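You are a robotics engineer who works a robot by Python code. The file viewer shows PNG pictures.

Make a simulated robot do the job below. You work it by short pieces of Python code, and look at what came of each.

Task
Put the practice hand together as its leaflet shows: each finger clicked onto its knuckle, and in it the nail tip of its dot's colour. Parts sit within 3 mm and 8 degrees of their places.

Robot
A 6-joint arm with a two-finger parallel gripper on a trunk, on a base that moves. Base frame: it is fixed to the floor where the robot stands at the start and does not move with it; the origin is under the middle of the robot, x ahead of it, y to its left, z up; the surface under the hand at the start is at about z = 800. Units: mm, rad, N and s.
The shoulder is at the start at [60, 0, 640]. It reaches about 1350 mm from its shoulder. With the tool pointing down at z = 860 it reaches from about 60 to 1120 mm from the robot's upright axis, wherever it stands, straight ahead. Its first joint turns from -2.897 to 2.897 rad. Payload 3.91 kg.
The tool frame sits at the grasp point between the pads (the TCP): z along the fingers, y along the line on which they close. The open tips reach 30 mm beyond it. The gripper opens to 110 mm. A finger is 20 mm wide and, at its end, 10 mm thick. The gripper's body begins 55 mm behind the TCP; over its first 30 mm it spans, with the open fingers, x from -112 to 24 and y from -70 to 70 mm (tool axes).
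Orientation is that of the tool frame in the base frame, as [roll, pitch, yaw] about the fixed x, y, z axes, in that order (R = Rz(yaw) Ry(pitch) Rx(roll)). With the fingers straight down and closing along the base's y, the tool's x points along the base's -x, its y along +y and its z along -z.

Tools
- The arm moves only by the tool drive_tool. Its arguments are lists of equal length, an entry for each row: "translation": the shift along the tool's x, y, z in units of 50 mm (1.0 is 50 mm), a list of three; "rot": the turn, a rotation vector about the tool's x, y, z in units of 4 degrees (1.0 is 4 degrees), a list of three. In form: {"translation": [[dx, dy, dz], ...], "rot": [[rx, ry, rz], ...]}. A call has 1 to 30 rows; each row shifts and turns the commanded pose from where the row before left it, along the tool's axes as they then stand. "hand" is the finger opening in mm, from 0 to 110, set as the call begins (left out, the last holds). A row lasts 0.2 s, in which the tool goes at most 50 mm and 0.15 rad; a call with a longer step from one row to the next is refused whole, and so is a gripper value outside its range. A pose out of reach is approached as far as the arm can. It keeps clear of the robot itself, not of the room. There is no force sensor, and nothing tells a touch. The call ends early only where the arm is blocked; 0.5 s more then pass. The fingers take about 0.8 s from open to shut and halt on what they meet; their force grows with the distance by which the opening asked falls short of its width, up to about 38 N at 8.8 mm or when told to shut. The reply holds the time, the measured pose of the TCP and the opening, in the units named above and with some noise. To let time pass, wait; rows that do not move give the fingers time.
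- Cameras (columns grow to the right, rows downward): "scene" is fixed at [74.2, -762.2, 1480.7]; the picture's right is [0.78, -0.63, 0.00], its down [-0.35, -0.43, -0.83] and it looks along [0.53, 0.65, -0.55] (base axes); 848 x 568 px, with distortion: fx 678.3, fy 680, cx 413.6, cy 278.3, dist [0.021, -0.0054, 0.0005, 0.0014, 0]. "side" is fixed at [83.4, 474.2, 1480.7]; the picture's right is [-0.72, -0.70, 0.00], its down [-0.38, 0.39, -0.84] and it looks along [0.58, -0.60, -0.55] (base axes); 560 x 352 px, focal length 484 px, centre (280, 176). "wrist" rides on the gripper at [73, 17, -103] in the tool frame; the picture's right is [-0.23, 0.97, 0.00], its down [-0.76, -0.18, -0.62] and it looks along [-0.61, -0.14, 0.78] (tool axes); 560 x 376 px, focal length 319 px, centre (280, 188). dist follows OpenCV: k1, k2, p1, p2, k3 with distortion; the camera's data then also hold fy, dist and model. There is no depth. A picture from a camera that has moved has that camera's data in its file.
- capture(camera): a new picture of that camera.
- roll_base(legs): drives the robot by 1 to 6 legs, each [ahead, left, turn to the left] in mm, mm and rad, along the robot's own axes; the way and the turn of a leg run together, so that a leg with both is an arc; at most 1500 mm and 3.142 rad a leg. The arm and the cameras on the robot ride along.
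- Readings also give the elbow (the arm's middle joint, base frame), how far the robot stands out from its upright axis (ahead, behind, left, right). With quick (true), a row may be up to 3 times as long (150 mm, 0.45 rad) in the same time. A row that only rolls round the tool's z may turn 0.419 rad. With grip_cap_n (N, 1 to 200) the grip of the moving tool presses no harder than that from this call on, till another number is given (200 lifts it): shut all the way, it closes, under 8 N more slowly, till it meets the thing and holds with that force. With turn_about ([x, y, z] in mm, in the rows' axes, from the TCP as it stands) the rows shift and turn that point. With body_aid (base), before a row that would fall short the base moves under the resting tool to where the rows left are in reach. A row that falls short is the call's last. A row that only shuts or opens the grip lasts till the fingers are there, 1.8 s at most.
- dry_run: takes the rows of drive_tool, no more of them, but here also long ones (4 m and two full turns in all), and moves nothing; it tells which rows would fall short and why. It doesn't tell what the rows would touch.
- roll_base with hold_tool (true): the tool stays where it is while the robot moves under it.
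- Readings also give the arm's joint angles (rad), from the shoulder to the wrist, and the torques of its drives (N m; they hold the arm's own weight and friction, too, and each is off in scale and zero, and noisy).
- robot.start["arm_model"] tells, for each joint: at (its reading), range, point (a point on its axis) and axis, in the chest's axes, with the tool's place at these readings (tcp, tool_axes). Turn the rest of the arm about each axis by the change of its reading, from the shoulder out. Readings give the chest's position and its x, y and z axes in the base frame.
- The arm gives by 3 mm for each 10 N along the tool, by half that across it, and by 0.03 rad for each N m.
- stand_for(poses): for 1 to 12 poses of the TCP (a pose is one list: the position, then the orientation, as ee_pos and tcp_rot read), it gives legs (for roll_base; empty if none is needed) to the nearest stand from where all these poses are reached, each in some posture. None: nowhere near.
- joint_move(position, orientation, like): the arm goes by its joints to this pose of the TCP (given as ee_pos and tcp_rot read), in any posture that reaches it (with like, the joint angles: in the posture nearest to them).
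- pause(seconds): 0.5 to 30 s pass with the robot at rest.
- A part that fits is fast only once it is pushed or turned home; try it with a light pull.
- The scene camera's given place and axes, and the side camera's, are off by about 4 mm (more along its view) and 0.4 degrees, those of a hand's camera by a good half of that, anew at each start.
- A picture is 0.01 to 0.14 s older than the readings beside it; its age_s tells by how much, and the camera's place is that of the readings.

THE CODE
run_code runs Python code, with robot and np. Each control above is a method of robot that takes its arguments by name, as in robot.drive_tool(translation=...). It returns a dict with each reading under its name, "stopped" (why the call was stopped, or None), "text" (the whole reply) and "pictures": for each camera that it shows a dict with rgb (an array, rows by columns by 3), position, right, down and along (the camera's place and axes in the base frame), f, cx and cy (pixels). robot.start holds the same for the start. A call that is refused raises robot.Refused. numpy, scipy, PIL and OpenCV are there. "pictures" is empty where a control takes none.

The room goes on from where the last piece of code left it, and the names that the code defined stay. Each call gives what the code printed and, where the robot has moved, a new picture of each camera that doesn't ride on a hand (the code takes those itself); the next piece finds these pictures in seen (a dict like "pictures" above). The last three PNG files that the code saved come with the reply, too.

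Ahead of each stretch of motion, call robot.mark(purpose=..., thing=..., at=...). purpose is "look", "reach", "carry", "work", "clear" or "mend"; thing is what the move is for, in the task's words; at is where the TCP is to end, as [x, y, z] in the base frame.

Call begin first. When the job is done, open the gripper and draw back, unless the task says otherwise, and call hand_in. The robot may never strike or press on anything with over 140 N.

Request:
begin()

```text
The code runs in /workdir/runs/start0.
time: 0.0
ee_pos: [565.0, 183.8, 1094.1]
tcp_rot: [3.142, -0.002, -3.142]
width: 109.9
joint angles: [-0.349, -0.096, 0.0, 1.63, 0.0, 1.607, 0.349]
joint torques: [0.0, -20.0, -0.22, -20.01, 0.01, 0.04, -0.02]
elbow: [49.1, -3.6, 1234.3]
robot x, y, heading: [-2.9, 0.7, 0.005]
stands out: [681.0, 305.0, 305.0, 305.0]
chest position: [60.2, -0.5, 640.1]
chest axes: [[1.0, 0.0, -0.0024], [0.0, 1.0, -0.0005], [0.0024, 0.0005, 1.0]]
at 0 s; pictures: scene, side
```

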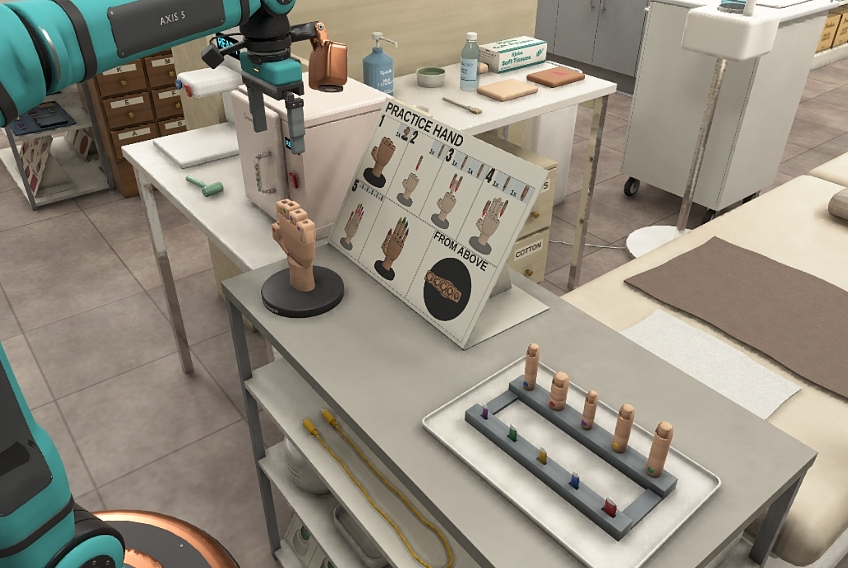

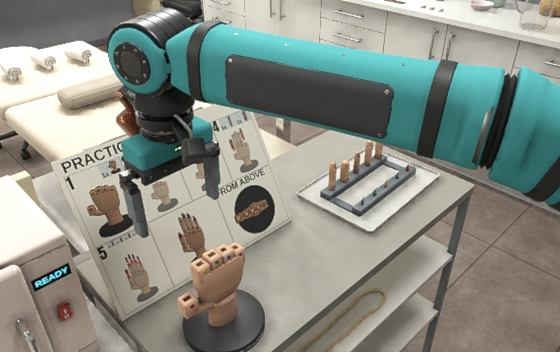

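```python
from PIL import Image
import cv2, json
print(robot.start.keys())
print(robot.start['arm_model'])
def show(rgb, name, box=None, s=3):
    im=Image.fromarray(rgb)
    if box: im=im.crop(box)
    im=im.resize((int(im.width*s),int(im.height*s)),Image.LANCZOS); im.save(name)
r=robot.capture(camera='wrist'); print(r.keys()); print(r['text'])
w=r['pictures']['wrist']; print({k:v for k,v in w.items() if k!='rgb'})
sc=robot.start['pictures']['scene']; print({k:v for k,v in sc.items() if k!='rgb'})
sd=robot.start['pictures']['side']; print({k:v for k,v in sd.items() if k!='rgb'})
show(w['rgb'],'w.png',s=2.5)
show(sc['rgb'],'a.png',(320,85,560,355),5)
show(sc['rgb'],'b.png',(420,330,730,568),4.5)
```

```text
dict_keys(['stopped', 'text', 'time', 'ee_pos', 'tcp_rot', 'width', 'joint angles', 'joint torques', 'elbow', 'robot x, y, heading', 'stands out', 'chest position', 'chest axes', 'pictures', 'arm_model'])
{'at': [-0.34976, -0.09617, 0.0, 1.62926, -0.00052, 1.60692, 0.34976], 'range': [[-2.86234, 2.86234], [-1.46608, 2.05949], [0.0, 0.0], [0.03491, 2.56563], [-2.86234, 2.86234], [-2.00713, 2.00713], [-3.00197, 3.00197]], 'point': [[-1.2, -0.3, -149.3], [-1.6, -0.3, 0.7], [-18.0, -6.3, 177.6], [-13.3, -4.4, 595.1], [149.3, 54.9, 648.4], [498.6, 182.4, 663.3], [498.9, 182.4, 593.3]], 'axis': [[0.0024, 0.0005, -1.0], [-0.3428, 0.9394, -0.0003], [0.0, 0.0, 0.0], [-0.3428, 0.9394, -0.0003], [0.9387, 0.3425, 0.0401], [-0.3427, 0.9394, -0.0009], [0.004, 0.0005, -1.0]], 'slides': [False, False, False, False, False, False, False], 'tcp': [499.4, 182.5, 458.3], 'tool_axes': [[-1.0, 0.0, -0.004], [0.0, 1.0, 0.0005], [0.004, 0.0005, -1.0]]}
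dict_keys(['stopped', 'text', 'taken', 'pictures'])
taken
{'position': array([ 491.5,  200.1, 1200.1]), 'right': array([ 2.269e-01,  9.739e-01, -8.000e-04]), 'down': array([ 0.7623, -0.1771,  0.6226]), 'along': array([ 0.6062, -0.1419, -0.7825]), 'f': 318.8, 'cx': 280.0, 'cy': 188.0, 'age_s': 0.031}
{'position': array([  74.2, -762.2, 1480.7]), 'right': array([ 0.7767, -0.6299,  0.    ]), 'down': array([-0.3477, -0.4287, -0.8338]), 'along': array([ 0.5252,  0.6477, -0.552 ]), 'f': 678.3, 'cx': 413.6, 'cy': 278.3, 'fy': 680.0, 'dist': array([ 0.021 , -0.0054,  0.0005,  0.0014,  0.    ]), 'model': 'radial', 'age_s': 0.047}
{'position': array([  83.4,  474.2, 1480.7]), 'right': array([-0.7186, -0.6954,  0.    ]), 'down': array([-0.3809,  0.3937, -0.8366]), 'along': array([ 0.5818, -0.6012, -0.5478]), 'f': 483.6, 'cx': 280.0, 'cy': 176.0, 'age_s': 0.045}
at 0 s; pictures: w.png, a.png, b.png
```

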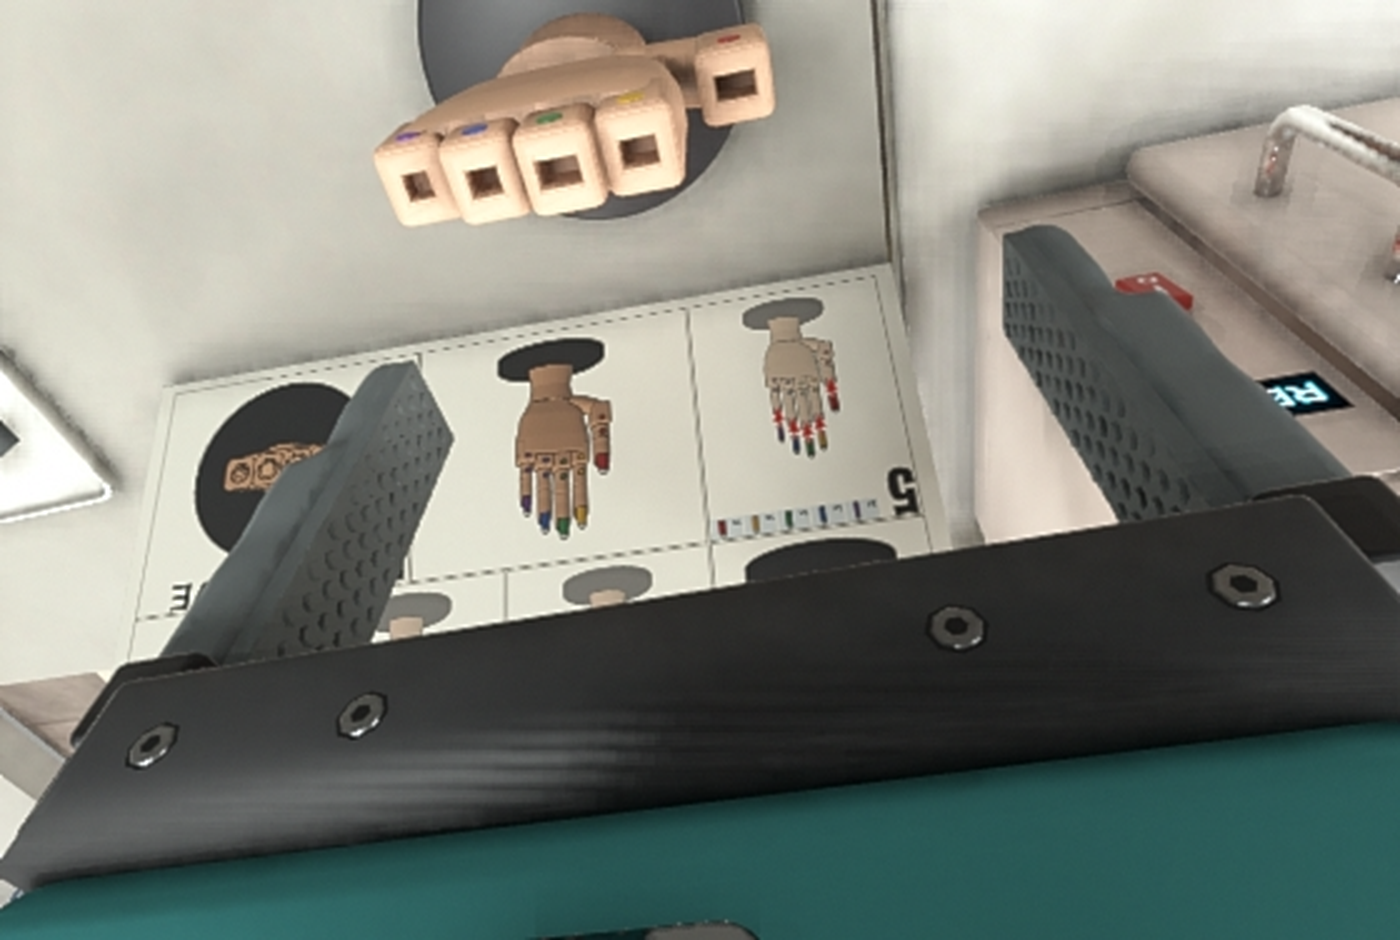

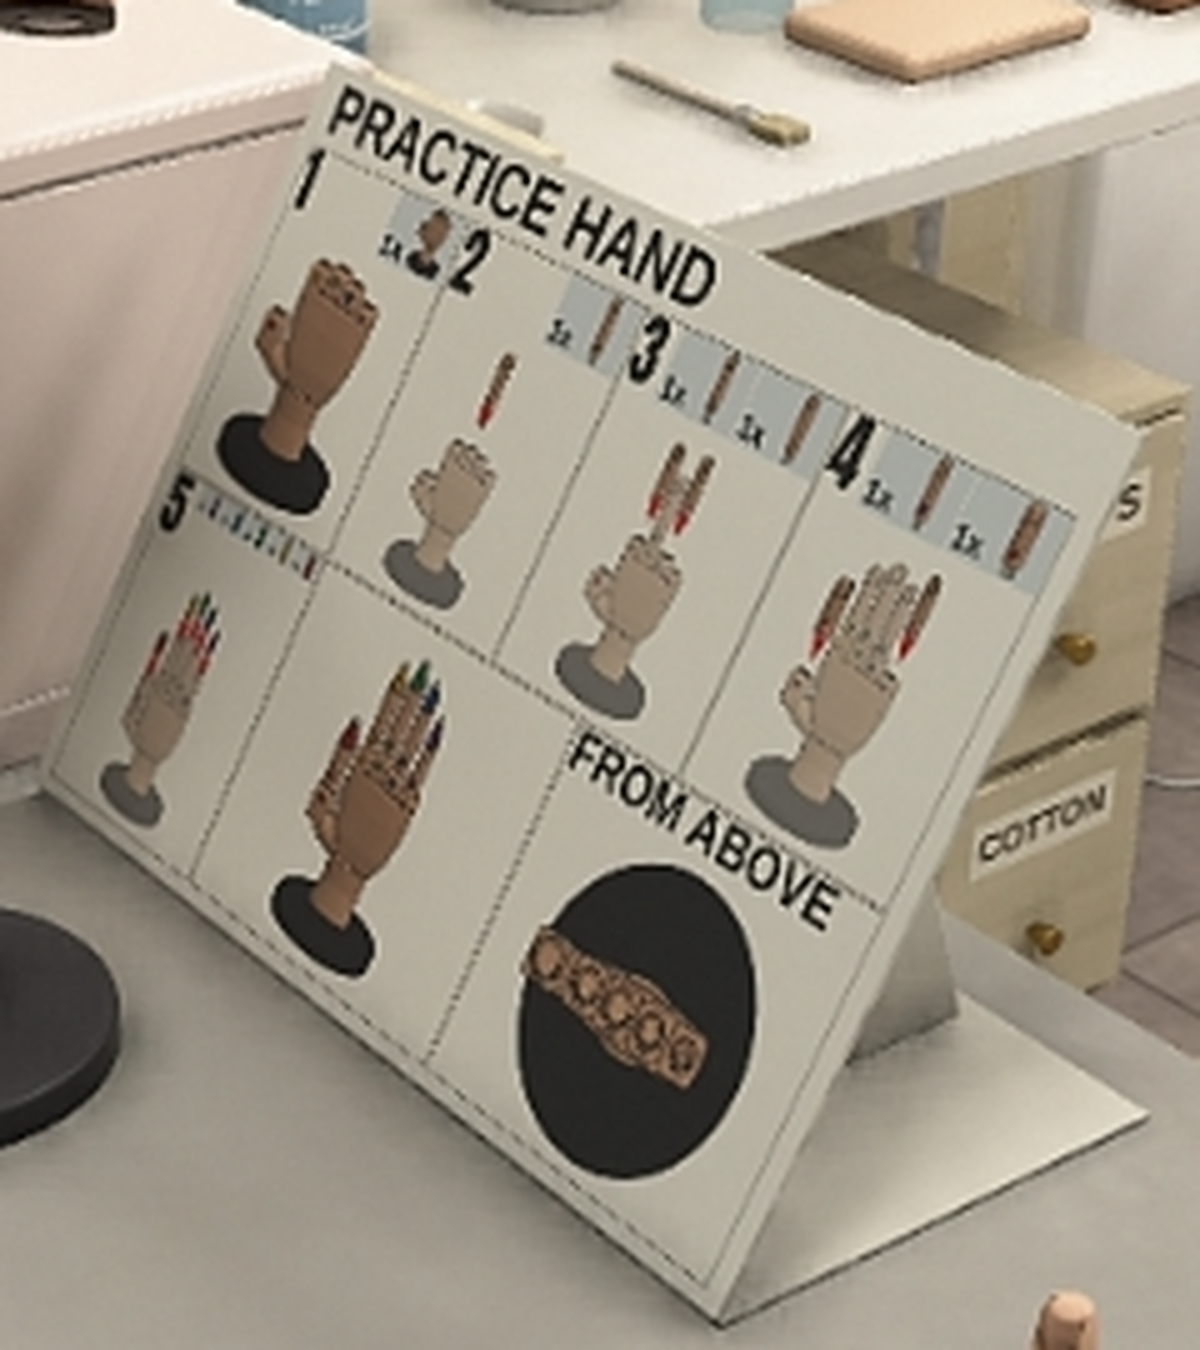

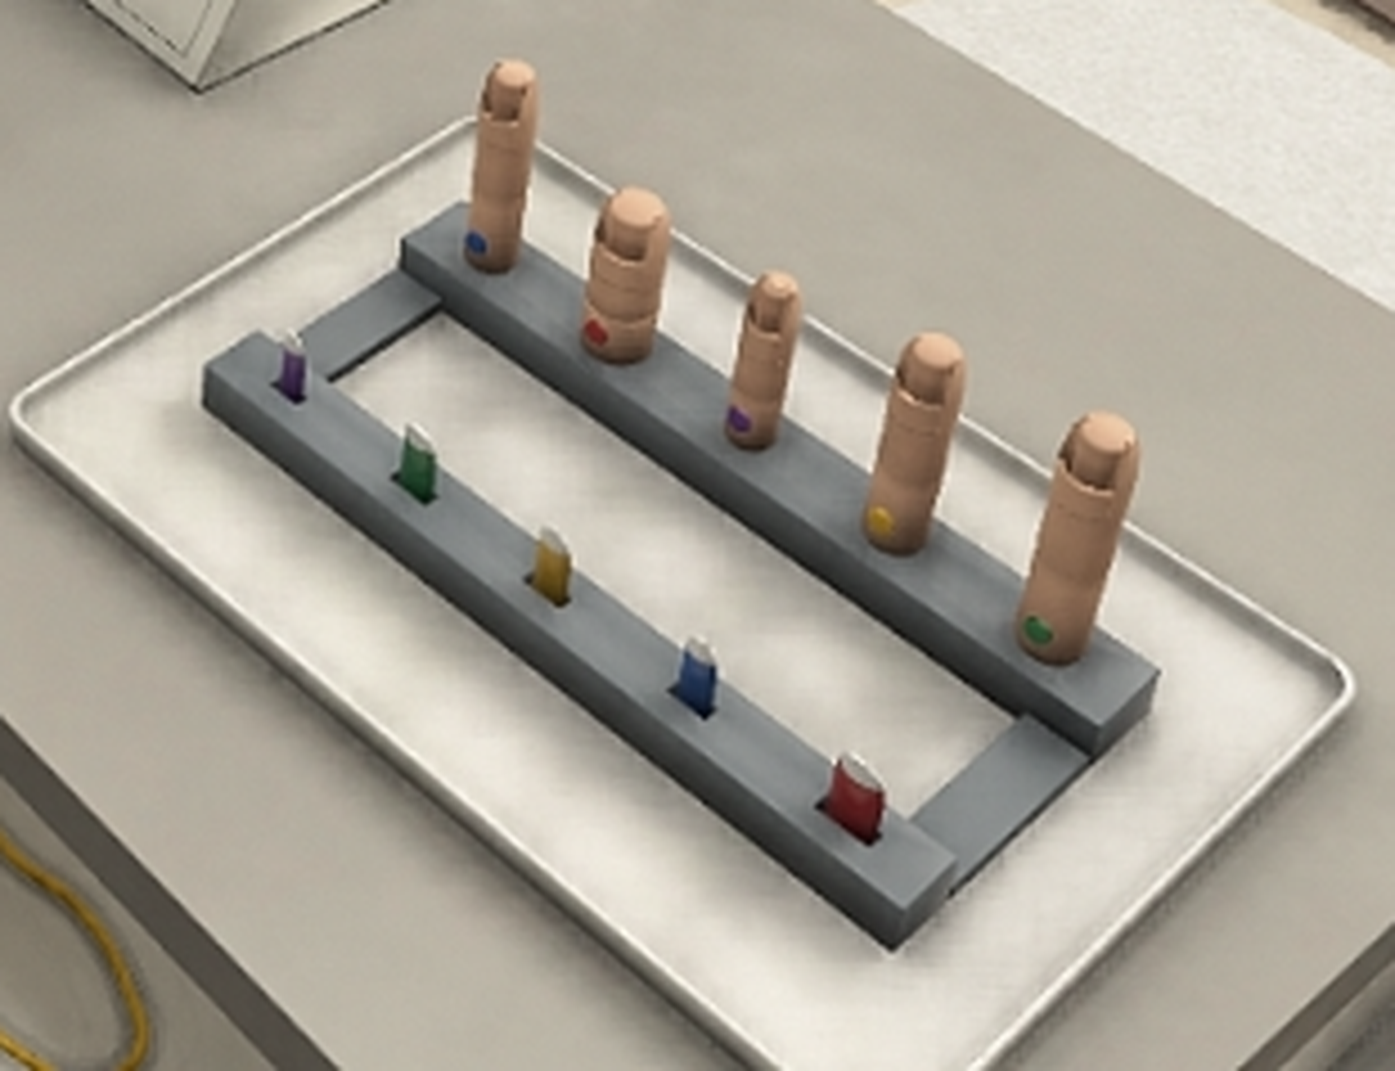

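```python
def grab(cam,n=6):
    ims=[];p=None
    for i in range(n):
        p=robot.capture(camera=cam)['pictures'][cam]; ims.append(p['rgb'].astype(float))
    q=dict(p); q['rgb']=np.clip(np.mean(ims,0)+.5,0,255).astype(np.uint8); q['std']=np.std(ims,0).mean(); return q
S0=grab('scene',10); D0=grab('side',10); W0=grab('wrist',10)
print(S0['std'],D0['std'],W0['std'])
show(S0['rgb'],'a.png',(250,185,360,325),8)
show(D0['rgb'],'b.png',(160,230,280,352),8)
show(D0['rgb'],'c.png',(290,130,450,240),8)
```

```text
0.7059472515116479 0.6969501954183511 5.466169849472391
at 0 s; pictures: a.png, b.png, c.png
```

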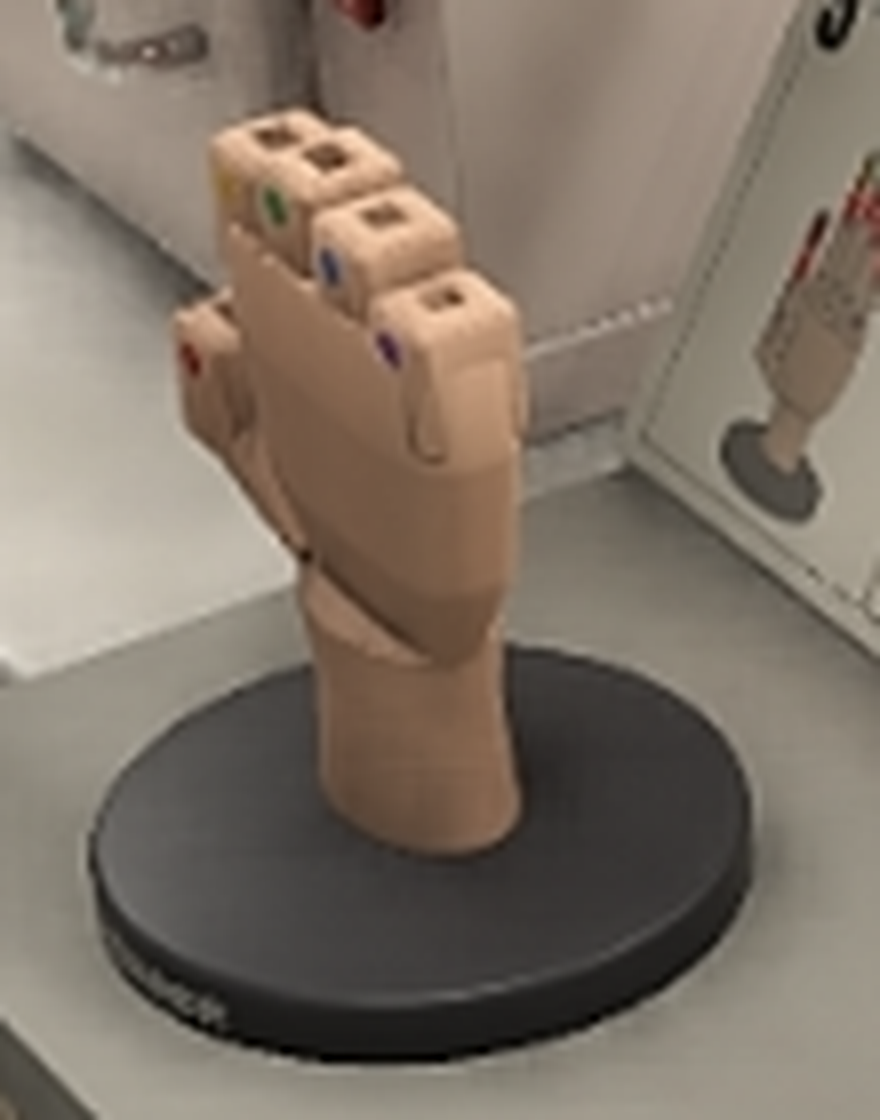

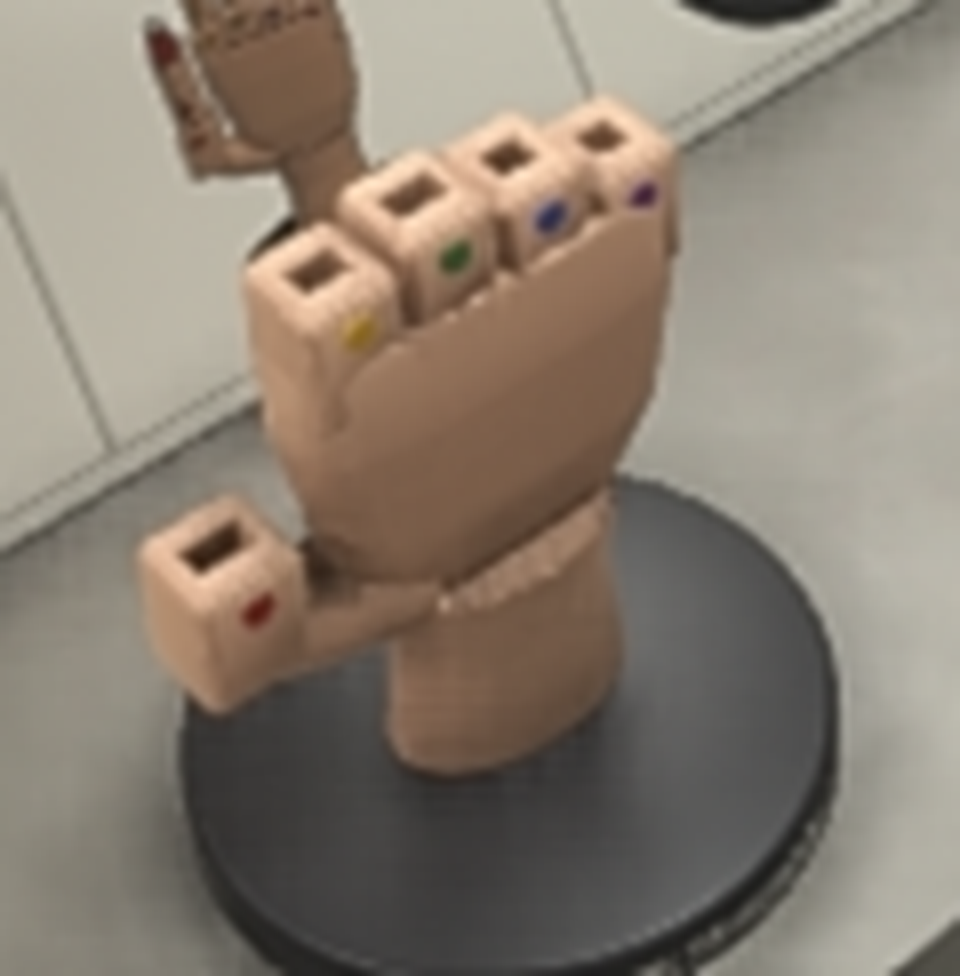

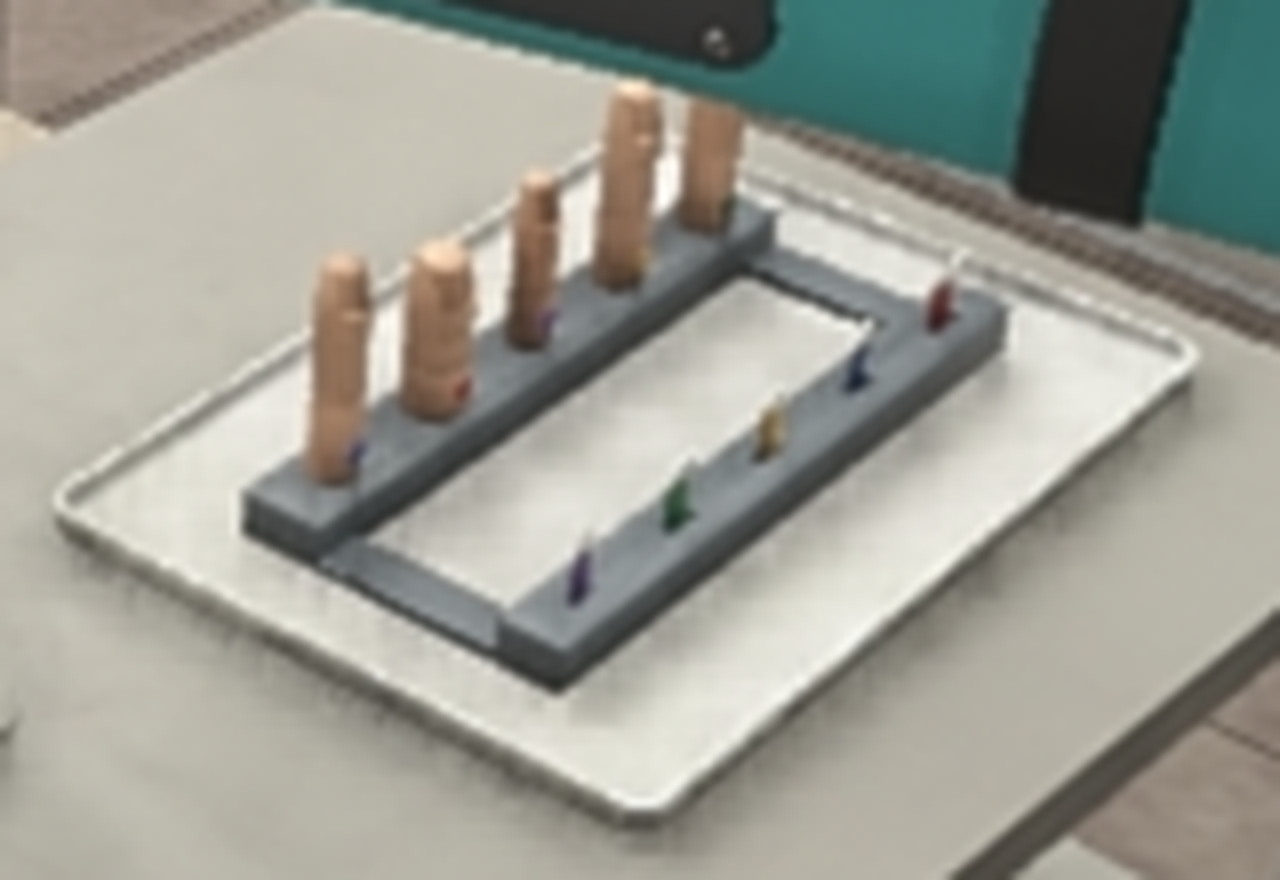

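```python
from scipy.spatial.transform import Rotation as Rot
from scipy.optimize import least_squares
np.set_printoptions(precision=2,suppress=True,linewidth=150)
def camR(p):
    R=np.array([p['right'],p['down'],p['along']],float)
    U,_,Vt=np.linalg.svd(R); return U@Vt
def proj(p,X):
    X=np.atleast_2d(np.array(X,float)); c=(X-p['position'])@camR(p).T
    x=c[:,0]/c[:,2]; y=c[:,1]/c[:,2]
    if 'dist' in p:
        k1,k2,p1,p2,k3=p['dist']; r2=x*x+y*y; g=1+k1*r2+k2*r2**2+k3*r2**3
        x,y=x*g+2*p1*x*y+p2*(r2+2*x*x), y*g+p1*(r2+2*y*y)+2*p2*x*y
    return np.stack([p['f']*x+p['cx'],p.get('fy',p['f'])*y+p['cy']],1)
def ray(p,uv):
    K=np.array([[p['f'],0,p['cx']],[0,p.get('fy',p['f']),p['cy']],[0,0,1]],float)
    xy=cv2.undistortPoints(np.array([[uv]],float),K,np.array(p.get('dist',np.zeros(5)),float))[0,0]
    d=camR(p).T@np.array([xy[0],xy[1],1]); return d/np.linalg.norm(d)
def onz(p,uv,z):
    d=ray(p,uv); return p['position']+d*(z-p['position'][2])/d[2]
def tri(obs):
    A=np.zeros((3,3));b=np.zeros(3)
    for p,uv in obs:
        d=ray(p,uv); M=np.eye(3)-np.outer(d,d); A+=M; b+=M@p['position']
    X=np.linalg.solve(A,b)
    return X,[ (proj(p,X)[0]-uv).round(1) for p,uv in obs]
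# convention: continuous px coords (pixel i spans i..i+1)
def zc(box,s): return lambda u,v:(box[0]+u/s,box[1]+v/s)
a=zc((250,185),8); b=zc((160,230),8); c=zc((290,130),8); ww=zc((0,0),2.5); t=zc((420,330),4.5)
holes={'Y':(a(275,135),b(315,272),ww(640,152)),'G':(a(325,157),b(413,195),ww(559,172)),'B':(a(382,215),b(508,156),ww(485,181)),'P':(a(445,297),b(600,138),ww(419,186)),'R':(None,b(212,546),ww(735,84))}
for k,(s_,d_,w_) in holes.items():
    o=[(D0,d_),(W0,w_)]+([(S0,s_)] if s_ else [])
    print(k,*tri(o), tri([(D0,d_),(S0,s_)]) if s_ else '')
dots={'B':(t(477,243),c(356,457)),'R':(t(596,332),c(462,390)),'P':(t(739,419),c(546,323)),'Y':(t(881,521),c(644,260)),'G':(t(1038,630),c(728,208))}
for k,(s_,d_) in dots.items(): print('dot',k,*tri([(S0,s_),(D0,d_)]))
tops={'B':(t(513,72),c(343,263)),'R':(t(636,204),c(441,250)),'P':(t(777,281),c(538,177)),'Y':(t(933,347),c(636,90))}
for k,(s_,d_) in tops.items(): print('top',k,*tri([(S0,s_),(D0,d_)]))
nl={'P':(t(291,395),c(578,598)),'G':(t(417,490),c(676,524)),'Y':(t(551,592),c(768,453)),'B':(t(696,705),c(857,386)),'R':(t(853,825),c(938,322))}
for k,(s_,d_) in nl.items(): print('nail',k,*tri([(S0,s_),(D0,d_)]))
cor={'f1':(t(402,243),c(320,528)),'f2':(t(461,203),c(243,491)),'f3':(t(1100,727),c(776,213)),'n1':(t(204,371),c(560,652)),'n2':(t(260,331),c(497,612)),'n3':(t(899,908),c(1005,308))}
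for k,(s_,d_) in cor.items(): print('cor',k,*tri([(S0,s_),(D0,d_)]))
for i in range(5):
    p=robot.capture(camera='wrist')['pictures']['wrist']; print(p['position'],p['along']*100,p['right']*100,p['age_s'])
```

```text
Y [553.44 167.21 959.65] [array([-0.2,  0.5]), array([-0.6, -6.6]), array([ 2.5, -1.4])] (array([550.42, 167.53, 960.05]), [array([0.8, 1.3]), array([ 0.8, -1.2])])
G [552.16 143.54 964.58] [array([-0.2,  0.5]), array([-0.8, -6.6]), array([ 2.6, -1.5])] (array([549.19, 143.9 , 964.89]), [array([0.8, 1.4]), array([ 0.9, -1.3])])
B [551.1  120.44 960.73] [array([-0.1,  0.4]), array([-0.7, -5.9]), array([ 2.4, -1.4])] (array([548.42, 120.92, 960.93]), [array([0.8, 1.2]), array([ 0.8, -1.1])])
P [550.52  97.13 951.52] [array([-0.1,  0.1]), array([-0.5, -5.6]), array([ 2.2, -1.2])] (array([548.04,  97.84, 951.58]), [array([0.6, 1. ]), array([ 0.7, -1. ])])
R [558.46 195.79 903.8 ] [array([-0.6,  0. ]), array([-0.9, -0.5])] 
dot B [ 652.85 -302.19  823.84] [array([ 0.2, -0.2]), array([0.1, 0.1])]
dot R [ 651.52 -352.46  824.38] [array([ 0.2, -0.3]), array([0.1, 0.2])]
dot P [ 656.87 -402.65  823.67] [array([ 0.1, -0.2]), array([0.1, 0.1])]
dot Y [ 655.68 -453.78  824.9 ] [array([ 0.1, -0.2]), array([0.1, 0.1])]
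dot G [ 657.58 -503.92  822.86] [array([-0.2,  0.3]), array([-0.1, -0.1])]
top B [ 661.71 -301.24  888.2 ] [array([ 0.3, -0.5]), array([0.2, 0.3])]
top R [ 662.96 -351.84  869.56] [array([ 0.5, -0.7]), array([0.2, 0.4])]
top P [ 664.5  -401.86  873.75] [array([ 0.3, -0.5]), array([0.2, 0.3])]
top Y [ 665.08 -452.06  884.85] [array([ 0., -0.]), array([0., 0.])]
nail P [ 571.15 -304.37  811.62] [array([ 0.5, -0.7]), array([0.3, 0.4])]
nail G [ 572.66 -355.16  811.49] [array([ 0.4, -0.5]), array([0.2, 0.3])]
nail Y [ 574.07 -405.64  811.61] [array([ 0.3, -0.4]), array([0.2, 0.2])]
nail B [ 575.1  -456.64  811.46] [array([ 0.3, -0.4]), array([0.2, 0.2])]
nail R [ 576.95 -507.06  811.23] [array([ 0.4, -0.5]), array([0.2, 0.2])]
cor f1 [ 645.77 -278.5   812.29] [array([ 0.6, -0.9]), array([0.4, 0.5])]
cor f2 [ 674.46 -277.2   812.35] [array([ 0.6, -0.8]), array([0.3, 0.5])]
cor f3 [ 653.41 -529.06  811.23] [array([ 0.1, -0.1]), array([0. , 0.1])]
cor n1 [ 558.84 -279.74  811.24] [array([ 0.9, -1.2]), array([0.5, 0.7])]
cor n2 [ 581.73 -279.91  813.76] [array([ 0.7, -0.9]), array([0.4, 0.6])]
cor n3 [ 565.94 -529.74  810.99] [array([ 0.4, -0.6]), array([0.2, 0.3])]
[ 491.5  200.1 1200.1] [ 60.62 -14.19 -78.25] [22.69 97.39 -0.08] 0.031
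[ 491.5  200.1 1200.1] [ 60.62 -14.19 -78.25] [22.69 97.39 -0.08] 0.031
[ 491.5  200.1 1200.1] [ 60.62 -14.19 -78.25] [22.69 97.39 -0.08] 0.031
[ 491.5  200.1 1200.1] [ 60.62 -14.19 -78.25] [22.69 97.39 -0.08] 0.031
[ 491.5  200.1 1200.1] [ 60.62 -14.19 -78.25] [22.69 97.39 -0.08] 0.031
at 0 s; pictures: none, as the robot has not moved
```

```python
show(S0['rgb'],'a.png',(190,0,370,170),7)
show(D0['rgb'],'b.png',(90,70,250,250),7)
show(W0['rgb'],'c.png',(140,0,320,110),8)
for k,(s_,d_) in {'leafBL':((329,243),(122,320)),'leafBR':((464,350),(292,222)),'leafTR':((548,171),(251,112)),'leafTL':((387,97),(52,158))}.items(): print(k,*tri([(S0,s_),(D0,d_)]))
r=robot.dry_run(translation=[[0,-2,0]],rot=[[0,0,5]]); print(r)
```

```text
leafBL [683.58 253.73 793.37] [array([ 1.4, -1.9]), array([1.4, 2.3])]
leafBR [ 662.64 -163.7   791.74] [array([ 0.1, -0.1]), array([0.1, 0.1])]
leafTR [ 801.48 -167.3  1040.19] [array([-6.5, 12.5]), array([-3.4, -8.9])]
leafTL [ 827.99  244.   1063.24] [array([ 1. , -2.7]), array([1.4, 2.9])]
{'stopped': None, 'text': 'every row is in reach', 'every row is in reach': '', 'pictures': {}}
at 0 s; pictures: scene, side, a.png, b.png, c.png
```

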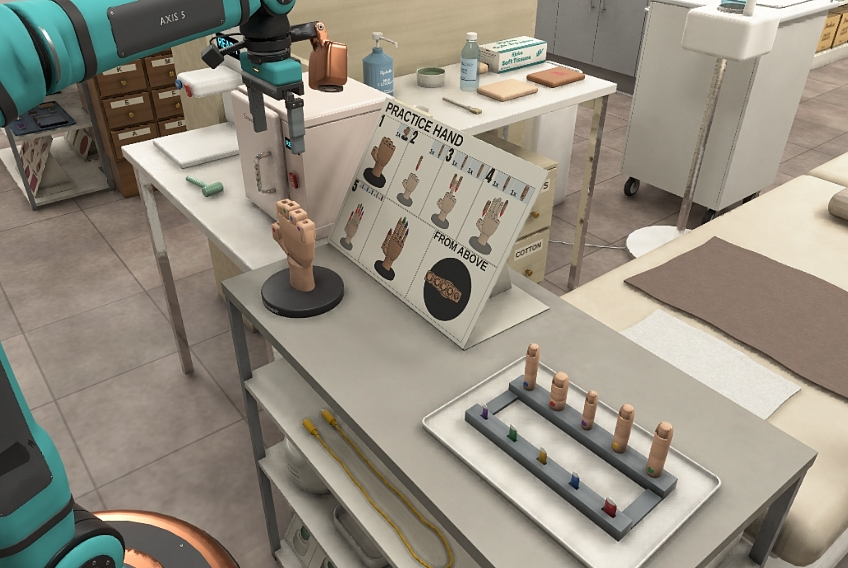

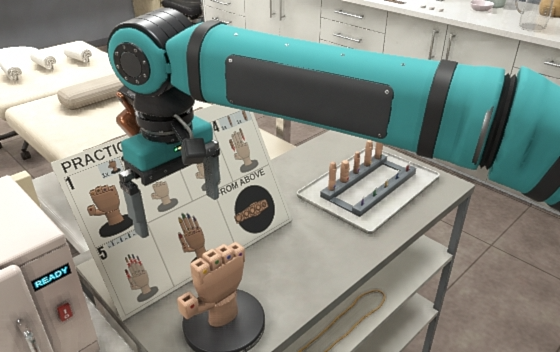

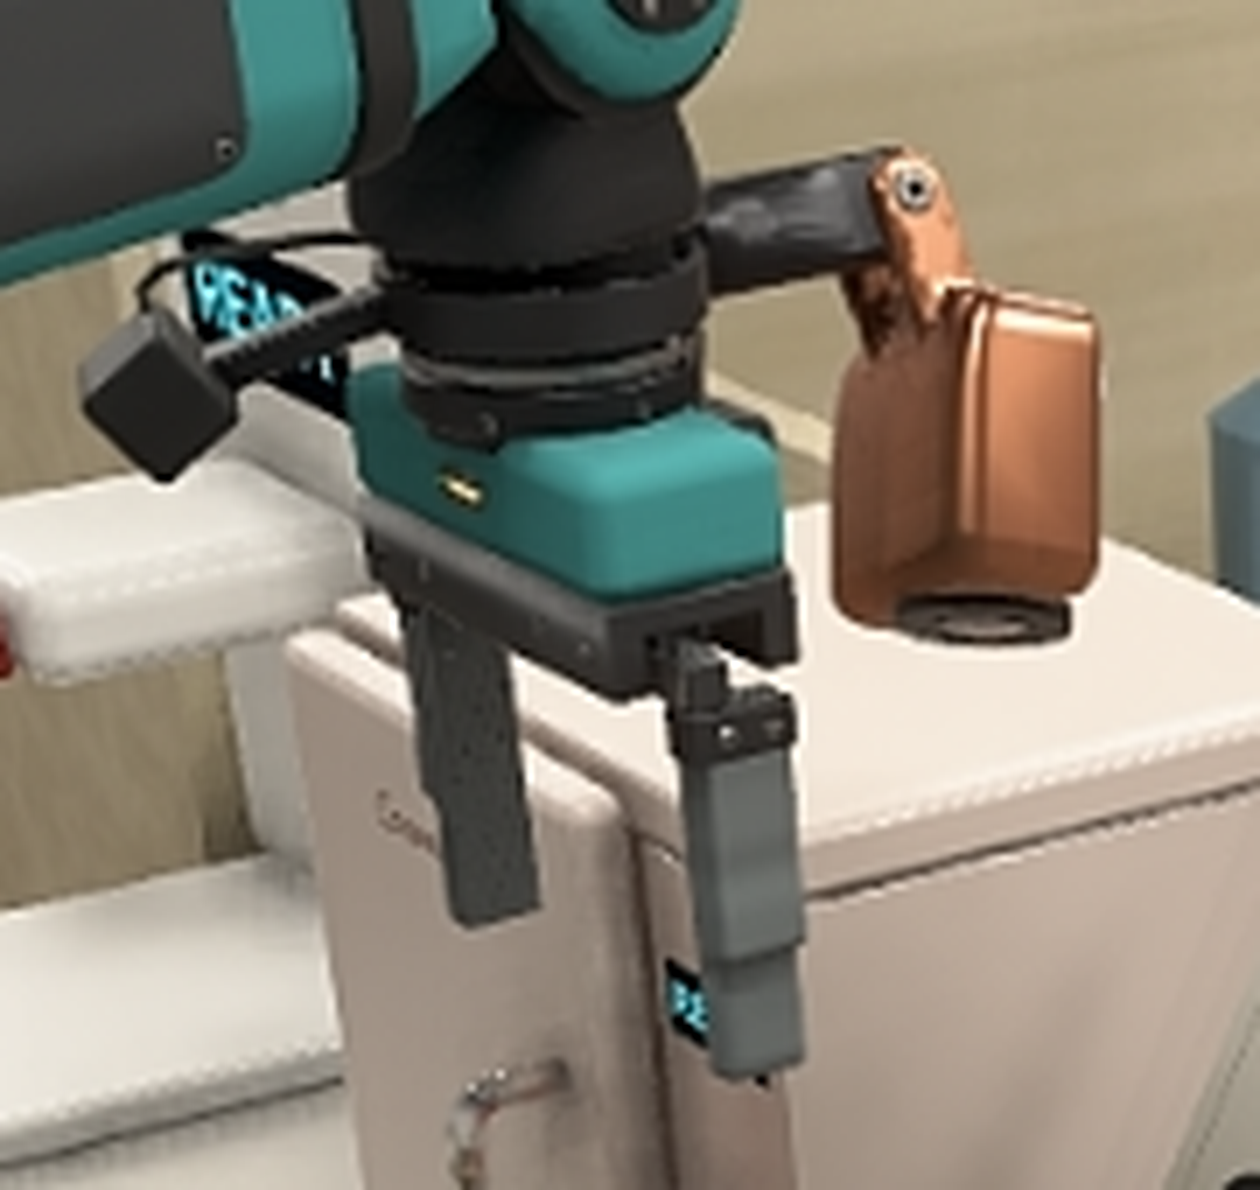

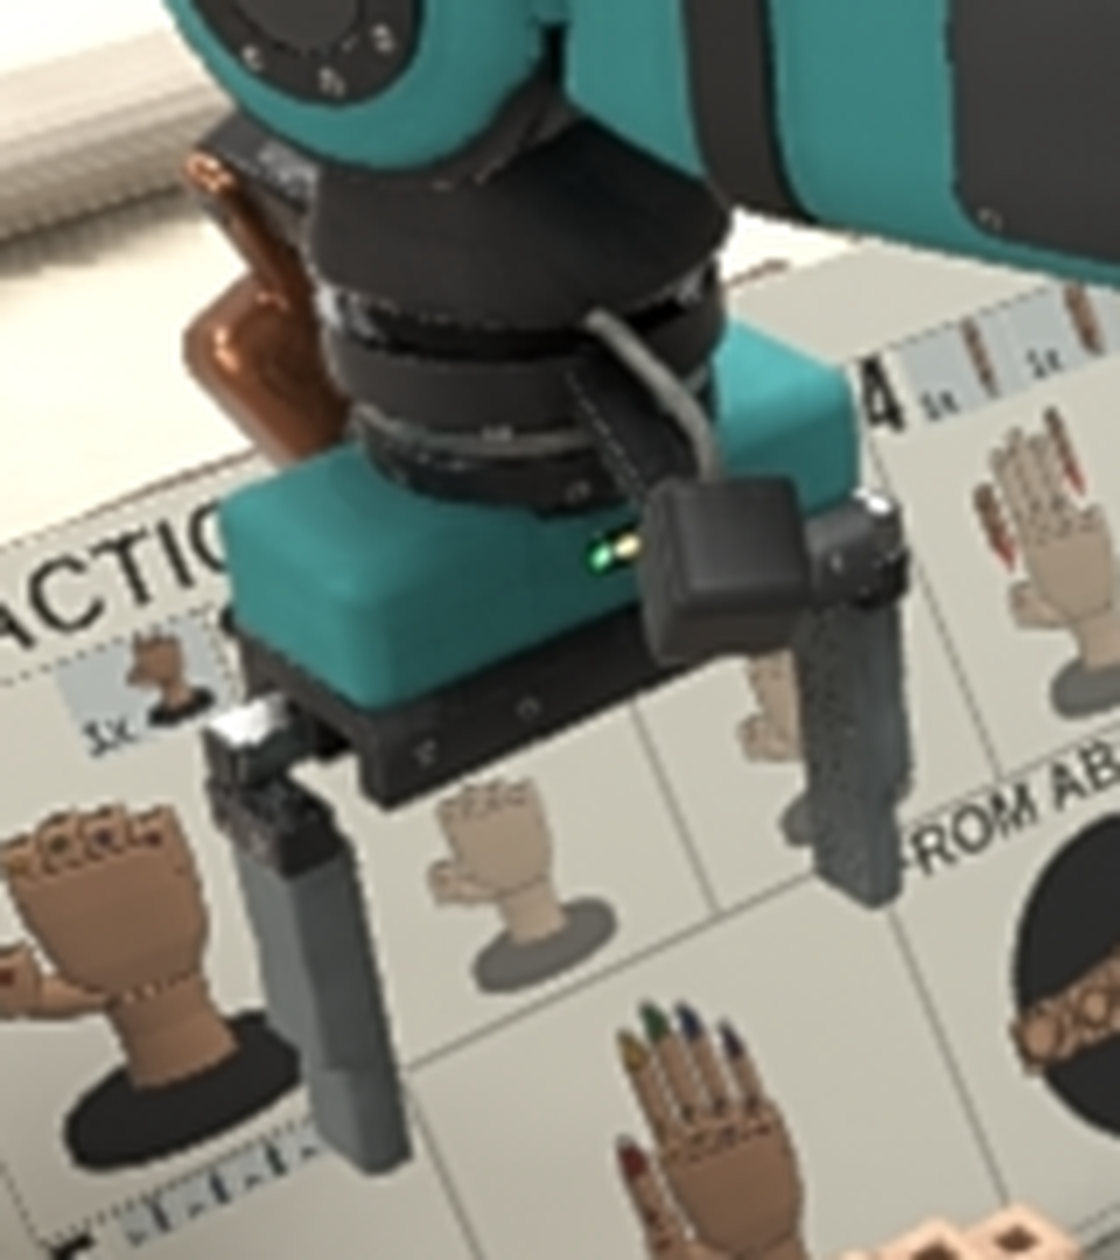

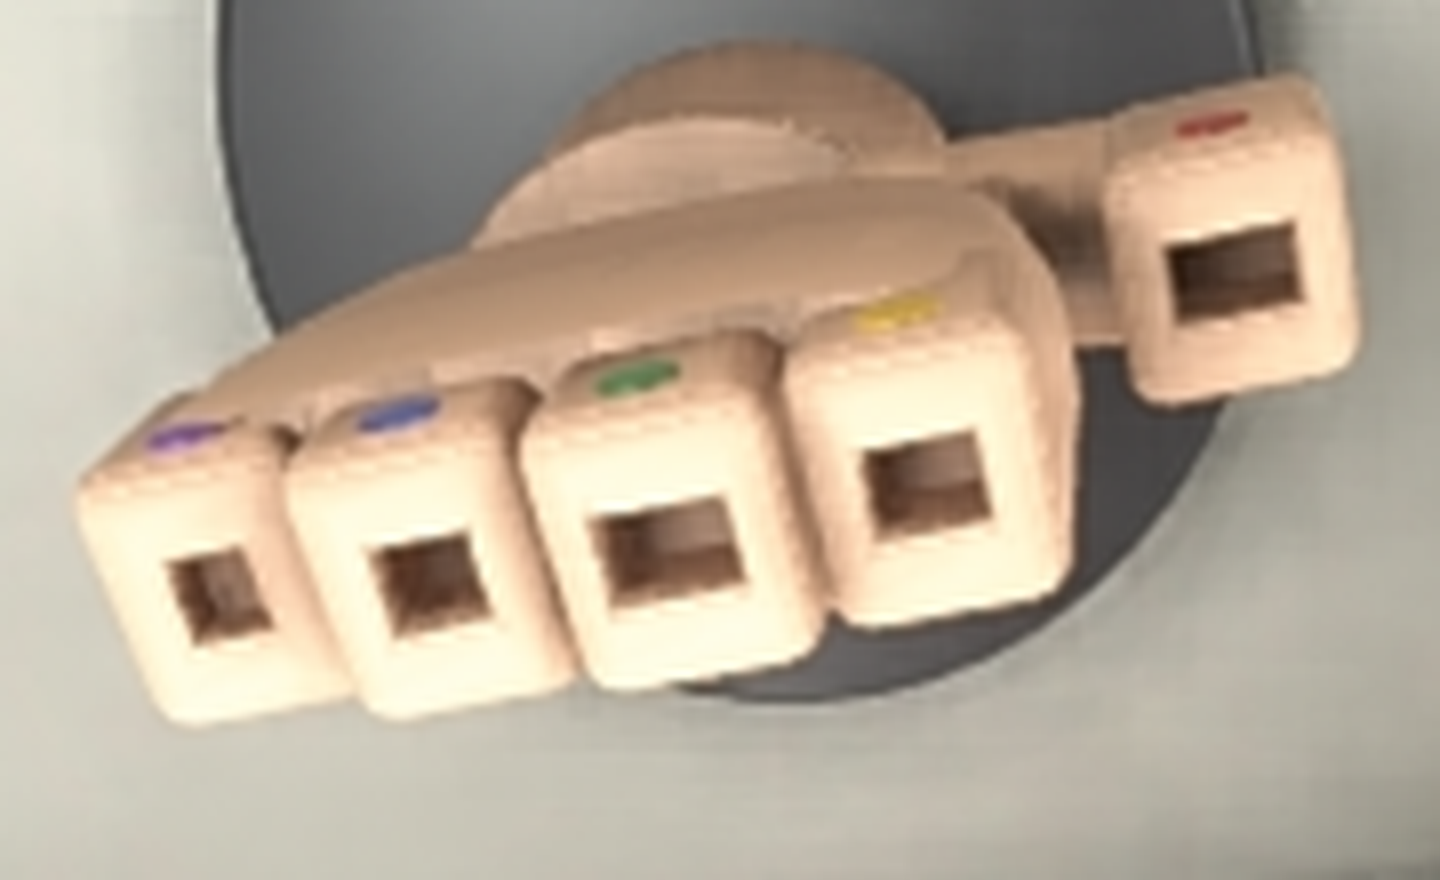

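```python
from scipy.spatial.transform import Slerp
def Rrpy(r): return Rot.from_euler('xyz',r).as_matrix()
def Rtool(yaw_deg,tilt_deg=0):
    # tool x -> +y, tool y -> +x, turned by yaw about base z; tilt leans the wrist towards tool +x
    R0=np.array([[0,1,0],[1,0,0],[0,0,-1]],float)
    return Rot.from_euler('z',yaw_deg,degrees=True).as_matrix()@R0@Rot.from_euler('y',-tilt_deg,degrees=True).as_matrix()
cmdP=np.array([565.0,183.8,1094.1]); cmdR=Rrpy([np.pi,0,-np.pi])
LOG=[]; V={}
def rows_for(poses):
    P,R=cmdP.copy(),cmdR.copy(); T=[];Q=[]
    for p,r in poses:
        T.append((R.T@(p-P)/50).tolist()); Q.append((Rot.from_matrix(R.T@r).as_rotvec()/np.radians(4)).tolist()); P,R=p,r
    return T,Q
def path(pts,R1=None,vmax=42,blend=25,rspan=(0,1),nmin=1,acc=14):
    pts=[cmdP.copy()]+[np.array(p,float) for p in pts]
    # dense polyline with rounded corners
    D=[pts[0]]
    for i in range(1,len(pts)-1):
        a_,b_,c_=pts[i-1],pts[i],pts[i+1]
        l1,l2=np.linalg.norm(b_-a_),np.linalg.norm(c_-b_)
        bl=blend[i-1] if hasattr(blend,'__len__') else blend
        s=b_+(a_-b_)/l1*min(bl,l1/2 if i>1 else l1*.9); e=b_+(c_-b_)/l2*min(bl,l2/2 if i<len(pts)-2 else l2*.9)
        for u in np.linspace(0,1,15): D.append((1-u)**2*s+2*u*(1-u)*b_+u*u*e)
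    D.append(pts[-1]); D=np.array(D)
    L=np.r_[0,np.cumsum(np.linalg.norm(np.diff(D,axis=0),axis=1))]; tot=L[-1]
    R1=cmdR if R1 is None else R1
    ang=Rot.from_matrix(cmdR.T@R1).magnitude()
    n=nmin
    while True:
        v=np.minimum(np.minimum((np.arange(n)+.7)*acc,(n-np.arange(n)-.3)*acc),vmax)
        f=np.cumsum(v)/v.sum()
        g=np.clip((f-rspan[0])/(rspan[1]-rspan[0]),0,1)
        if v.sum()>=tot and ang*np.diff(np.r_[0,g]).max()<0.14: break
        n+=1
    sl=Slerp([0,1],Rot.from_matrix([cmdR,R1]))
    return [(np.array([np.interp(fi*tot,L,D[:,k]) for k in range(3)]) if tot>1e-9 else D[-1], sl(gi).as_matrix()) for fi,gi in zip(f,g)]
def drive(poses,hand=None,**kw):
    global cmdP,cmdR,last
    T,Q=rows_for(poses)
    assert len(T)<=30,len(T)
    if hand is not None: kw['hand']=hand
    r=robot.drive_tool(translation=T,rot=Q,**kw)
    cmdP,cmdR=poses[-1][0].copy(),poses[-1][1].copy(); last=r
    e=np.array(r['ee_pos'])-cmdP; er=Rot.from_matrix(Rrpy(r['tcp_rot'])@cmdR.T).as_rotvec()
    LOG.append(dict(cmdP=cmdP.copy(),cmdR=cmdR.copy(),r={k:v for k,v in r.items() if k!='pictures'}))
    print('n',len(T),'t',r['time'],'stop',r['stopped'],'cmd',cmdP,'meas',r['ee_pos'],'err',e,'rot err deg',np.degrees(er),'w',r['width'],'tq',r['joint torques'])
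    return r
def snap(name,fixed=False,n=10):
    p=grab('wrist',n); p['cmdP']=cmdP.copy(); p['cmdR']=cmdR.copy(); p['ee']=np.array(last['ee_pos']); p['eR']=Rrpy(last['tcp_rot']); p['q']=np.array(last['joint angles']); p['width']=last['width']
    V[name]=p
    if fixed: V[name+'_s']=grab('scene',4); V[name+'_d']=grab('side',4)
    print('cam in tool (meas)',p['eR'].T@(p['position']-p['ee']),' (cmd)',cmdR.T@(p['position']-cmdP), 'along',p['eR'].T@p['along']*100)
    return p
RK=Rtool(1.6)
robot.mark(purpose='reach',thing='middle finger (green dot)',at=[667,-503,890])
ps=path([[634,-275,1000]],RK)
print(robot.dry_run(translation=rows_for(ps)[0],rot=rows_for(ps)[1])['text'])
r=drive(ps,hand=44)
print(r['text']); print(r['pictures'].keys())
p=snap('t1',True); show(p['rgb'],'w.png',s=2.5)
```

```text
every row is in reach
n 14 t 4.2 stop None cmd [ 634. -275. 1000.] meas [633.3, -275.9, 1002.4] err [-0.7 -0.9  2.4] rot err deg [0.17 0.04 0.02] w 44.4 tq [-0.56, -28.67, -0.32, -20.09, -0.08, -0.02, -0.01]
time: 4.2
ee_pos: [633.3, -275.9, 1002.4]
tcp_rot: [-3.141, -0.003, 1.599]
width: 44.4
joint angles: [0.45, 0.061, 0.0, 1.628, 0.002, 1.449, 1.091]
joint torques: [-0.56, -28.67, -0.32, -20.09, -0.08, -0.02, -0.01]
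elbow: [131.9, -37.3, 1225.4]
joints allow a turn about the tool's z of: [1.92, -4.014]
robot x, y, heading: [-2.9, 0.7, 0.005]
stands out: [690.0, 305.0, 305.0, 394.0]
chest position: [62.4, -0.5, 639.4]
chest axes: [[1.0, 0.0, -0.003], [0.0, 1.0, 0.001], [0.003, -0.001, 1.0]]
dict_keys([])
cam in tool (meas) [  73.9    15.42 -102.89]  (cmd) [  72.72   14.74 -105.5 ] along [-60.71 -14.09  78.21]
at 4 s; pictures: scene, side, w.png
```

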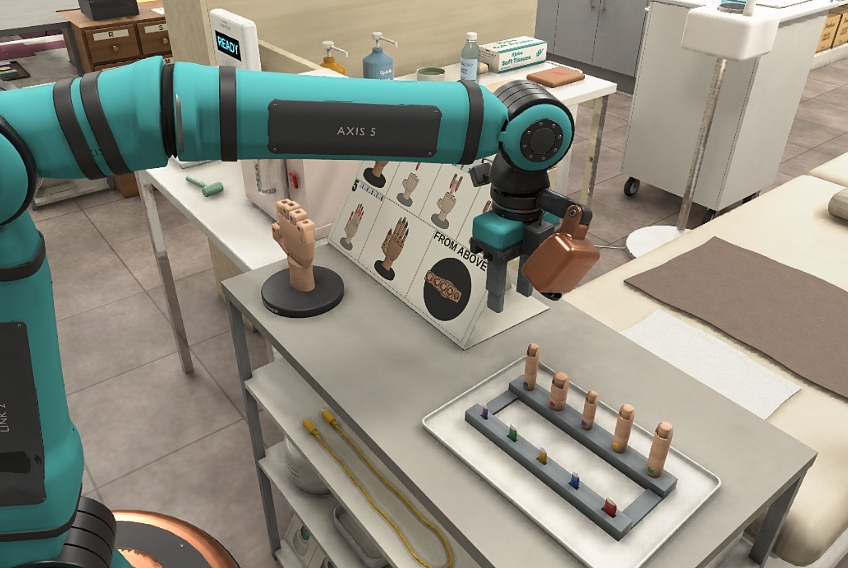

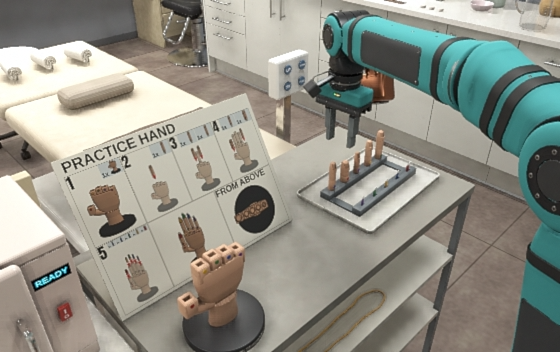

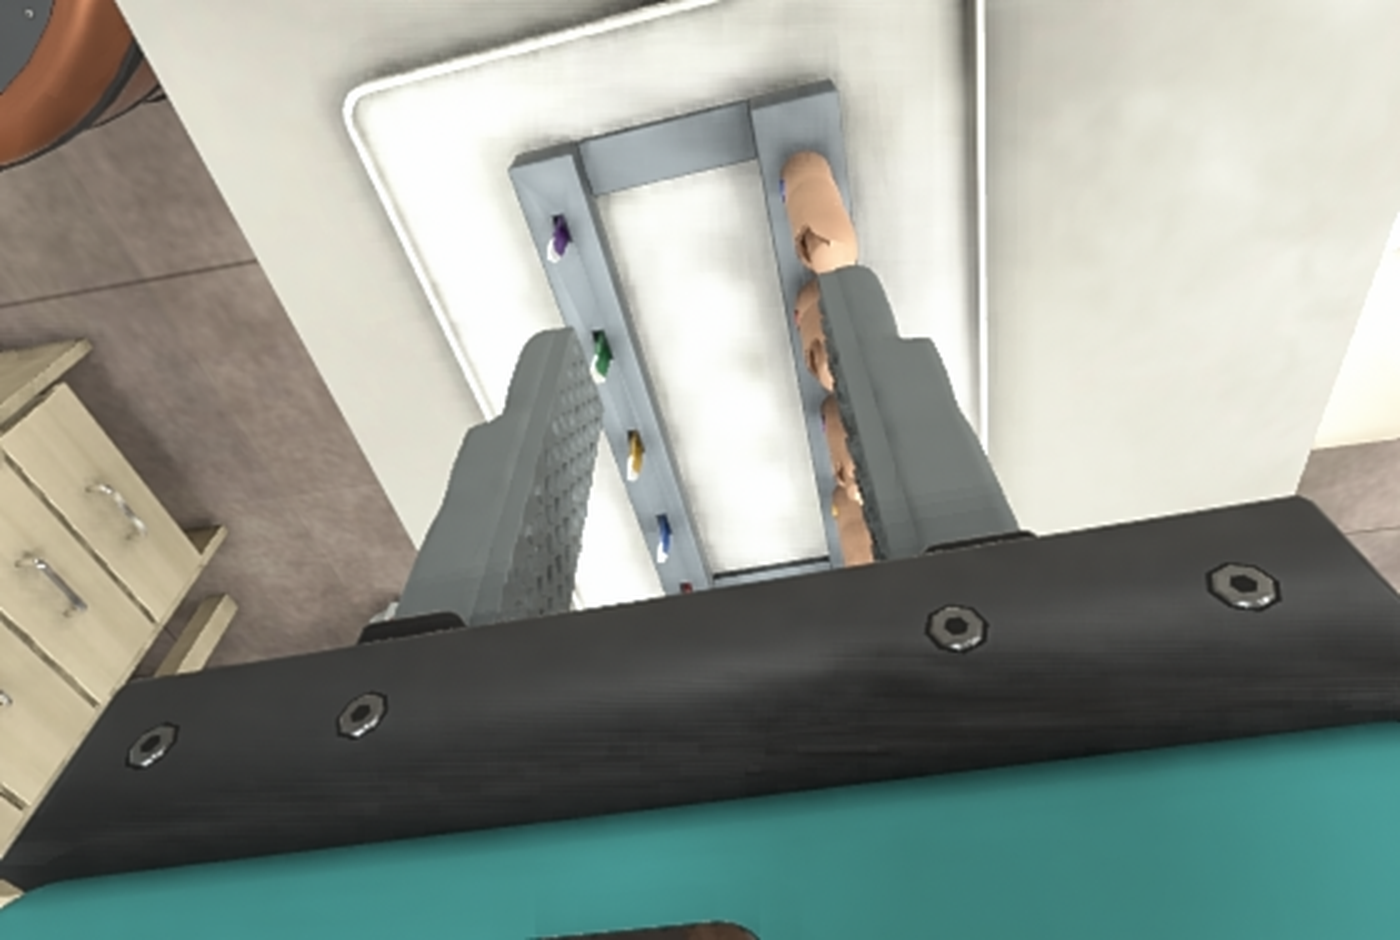

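```python
print(V['t1']['position'],V['t1']['along'],V['t1']['right'])
r=drive(path([[655,-420,968]]))
p=snap('t2'); show(p['rgb'],'w1.png',s=2.5)
r=drive(path([[667,-503,950]]))
p=snap('t3',True); show(p['rgb'],'w2.png',s=2.5)
```

```text
[ 646.7 -201.9 1105.5] [-0.12 -0.61 -0.78] [ 0.98 -0.2   0.  ]
n 7 t 6.1 stop None cmd [ 655. -420.  968.] meas [653.5, -422.3, 967.5] err [-1.5 -2.3 -0.5] rot err deg [0.23 0.04 0.02] w 44.4 tq [0.27, -39.22, -0.17, -19.97, -0.13, 0.02, -0.05]
cam in tool (meas) [  74.62   18.64 -105.21]  (cmd) [  71.95   17.12 -105.  ] along [-60.73 -14.    78.21]
n 5 t 7.6 stop None cmd [ 667. -503.  950.] meas [666.8, -501.4, 951.1] err [-0.2  1.6  1.1] rot err deg [0.23 0.04 0.02] w 44.4 tq [0.79, -45.07, -0.34, -19.63, -0.15, 0.03, -0.08]
cam in tool (meas) [  71.46   16.85 -102.82]  (cmd) [  72.66   16.74 -104.2 ] along [-60.82 -14.14  78.12]
at 8 s; pictures: scene, side, w1.png, w2.png
```

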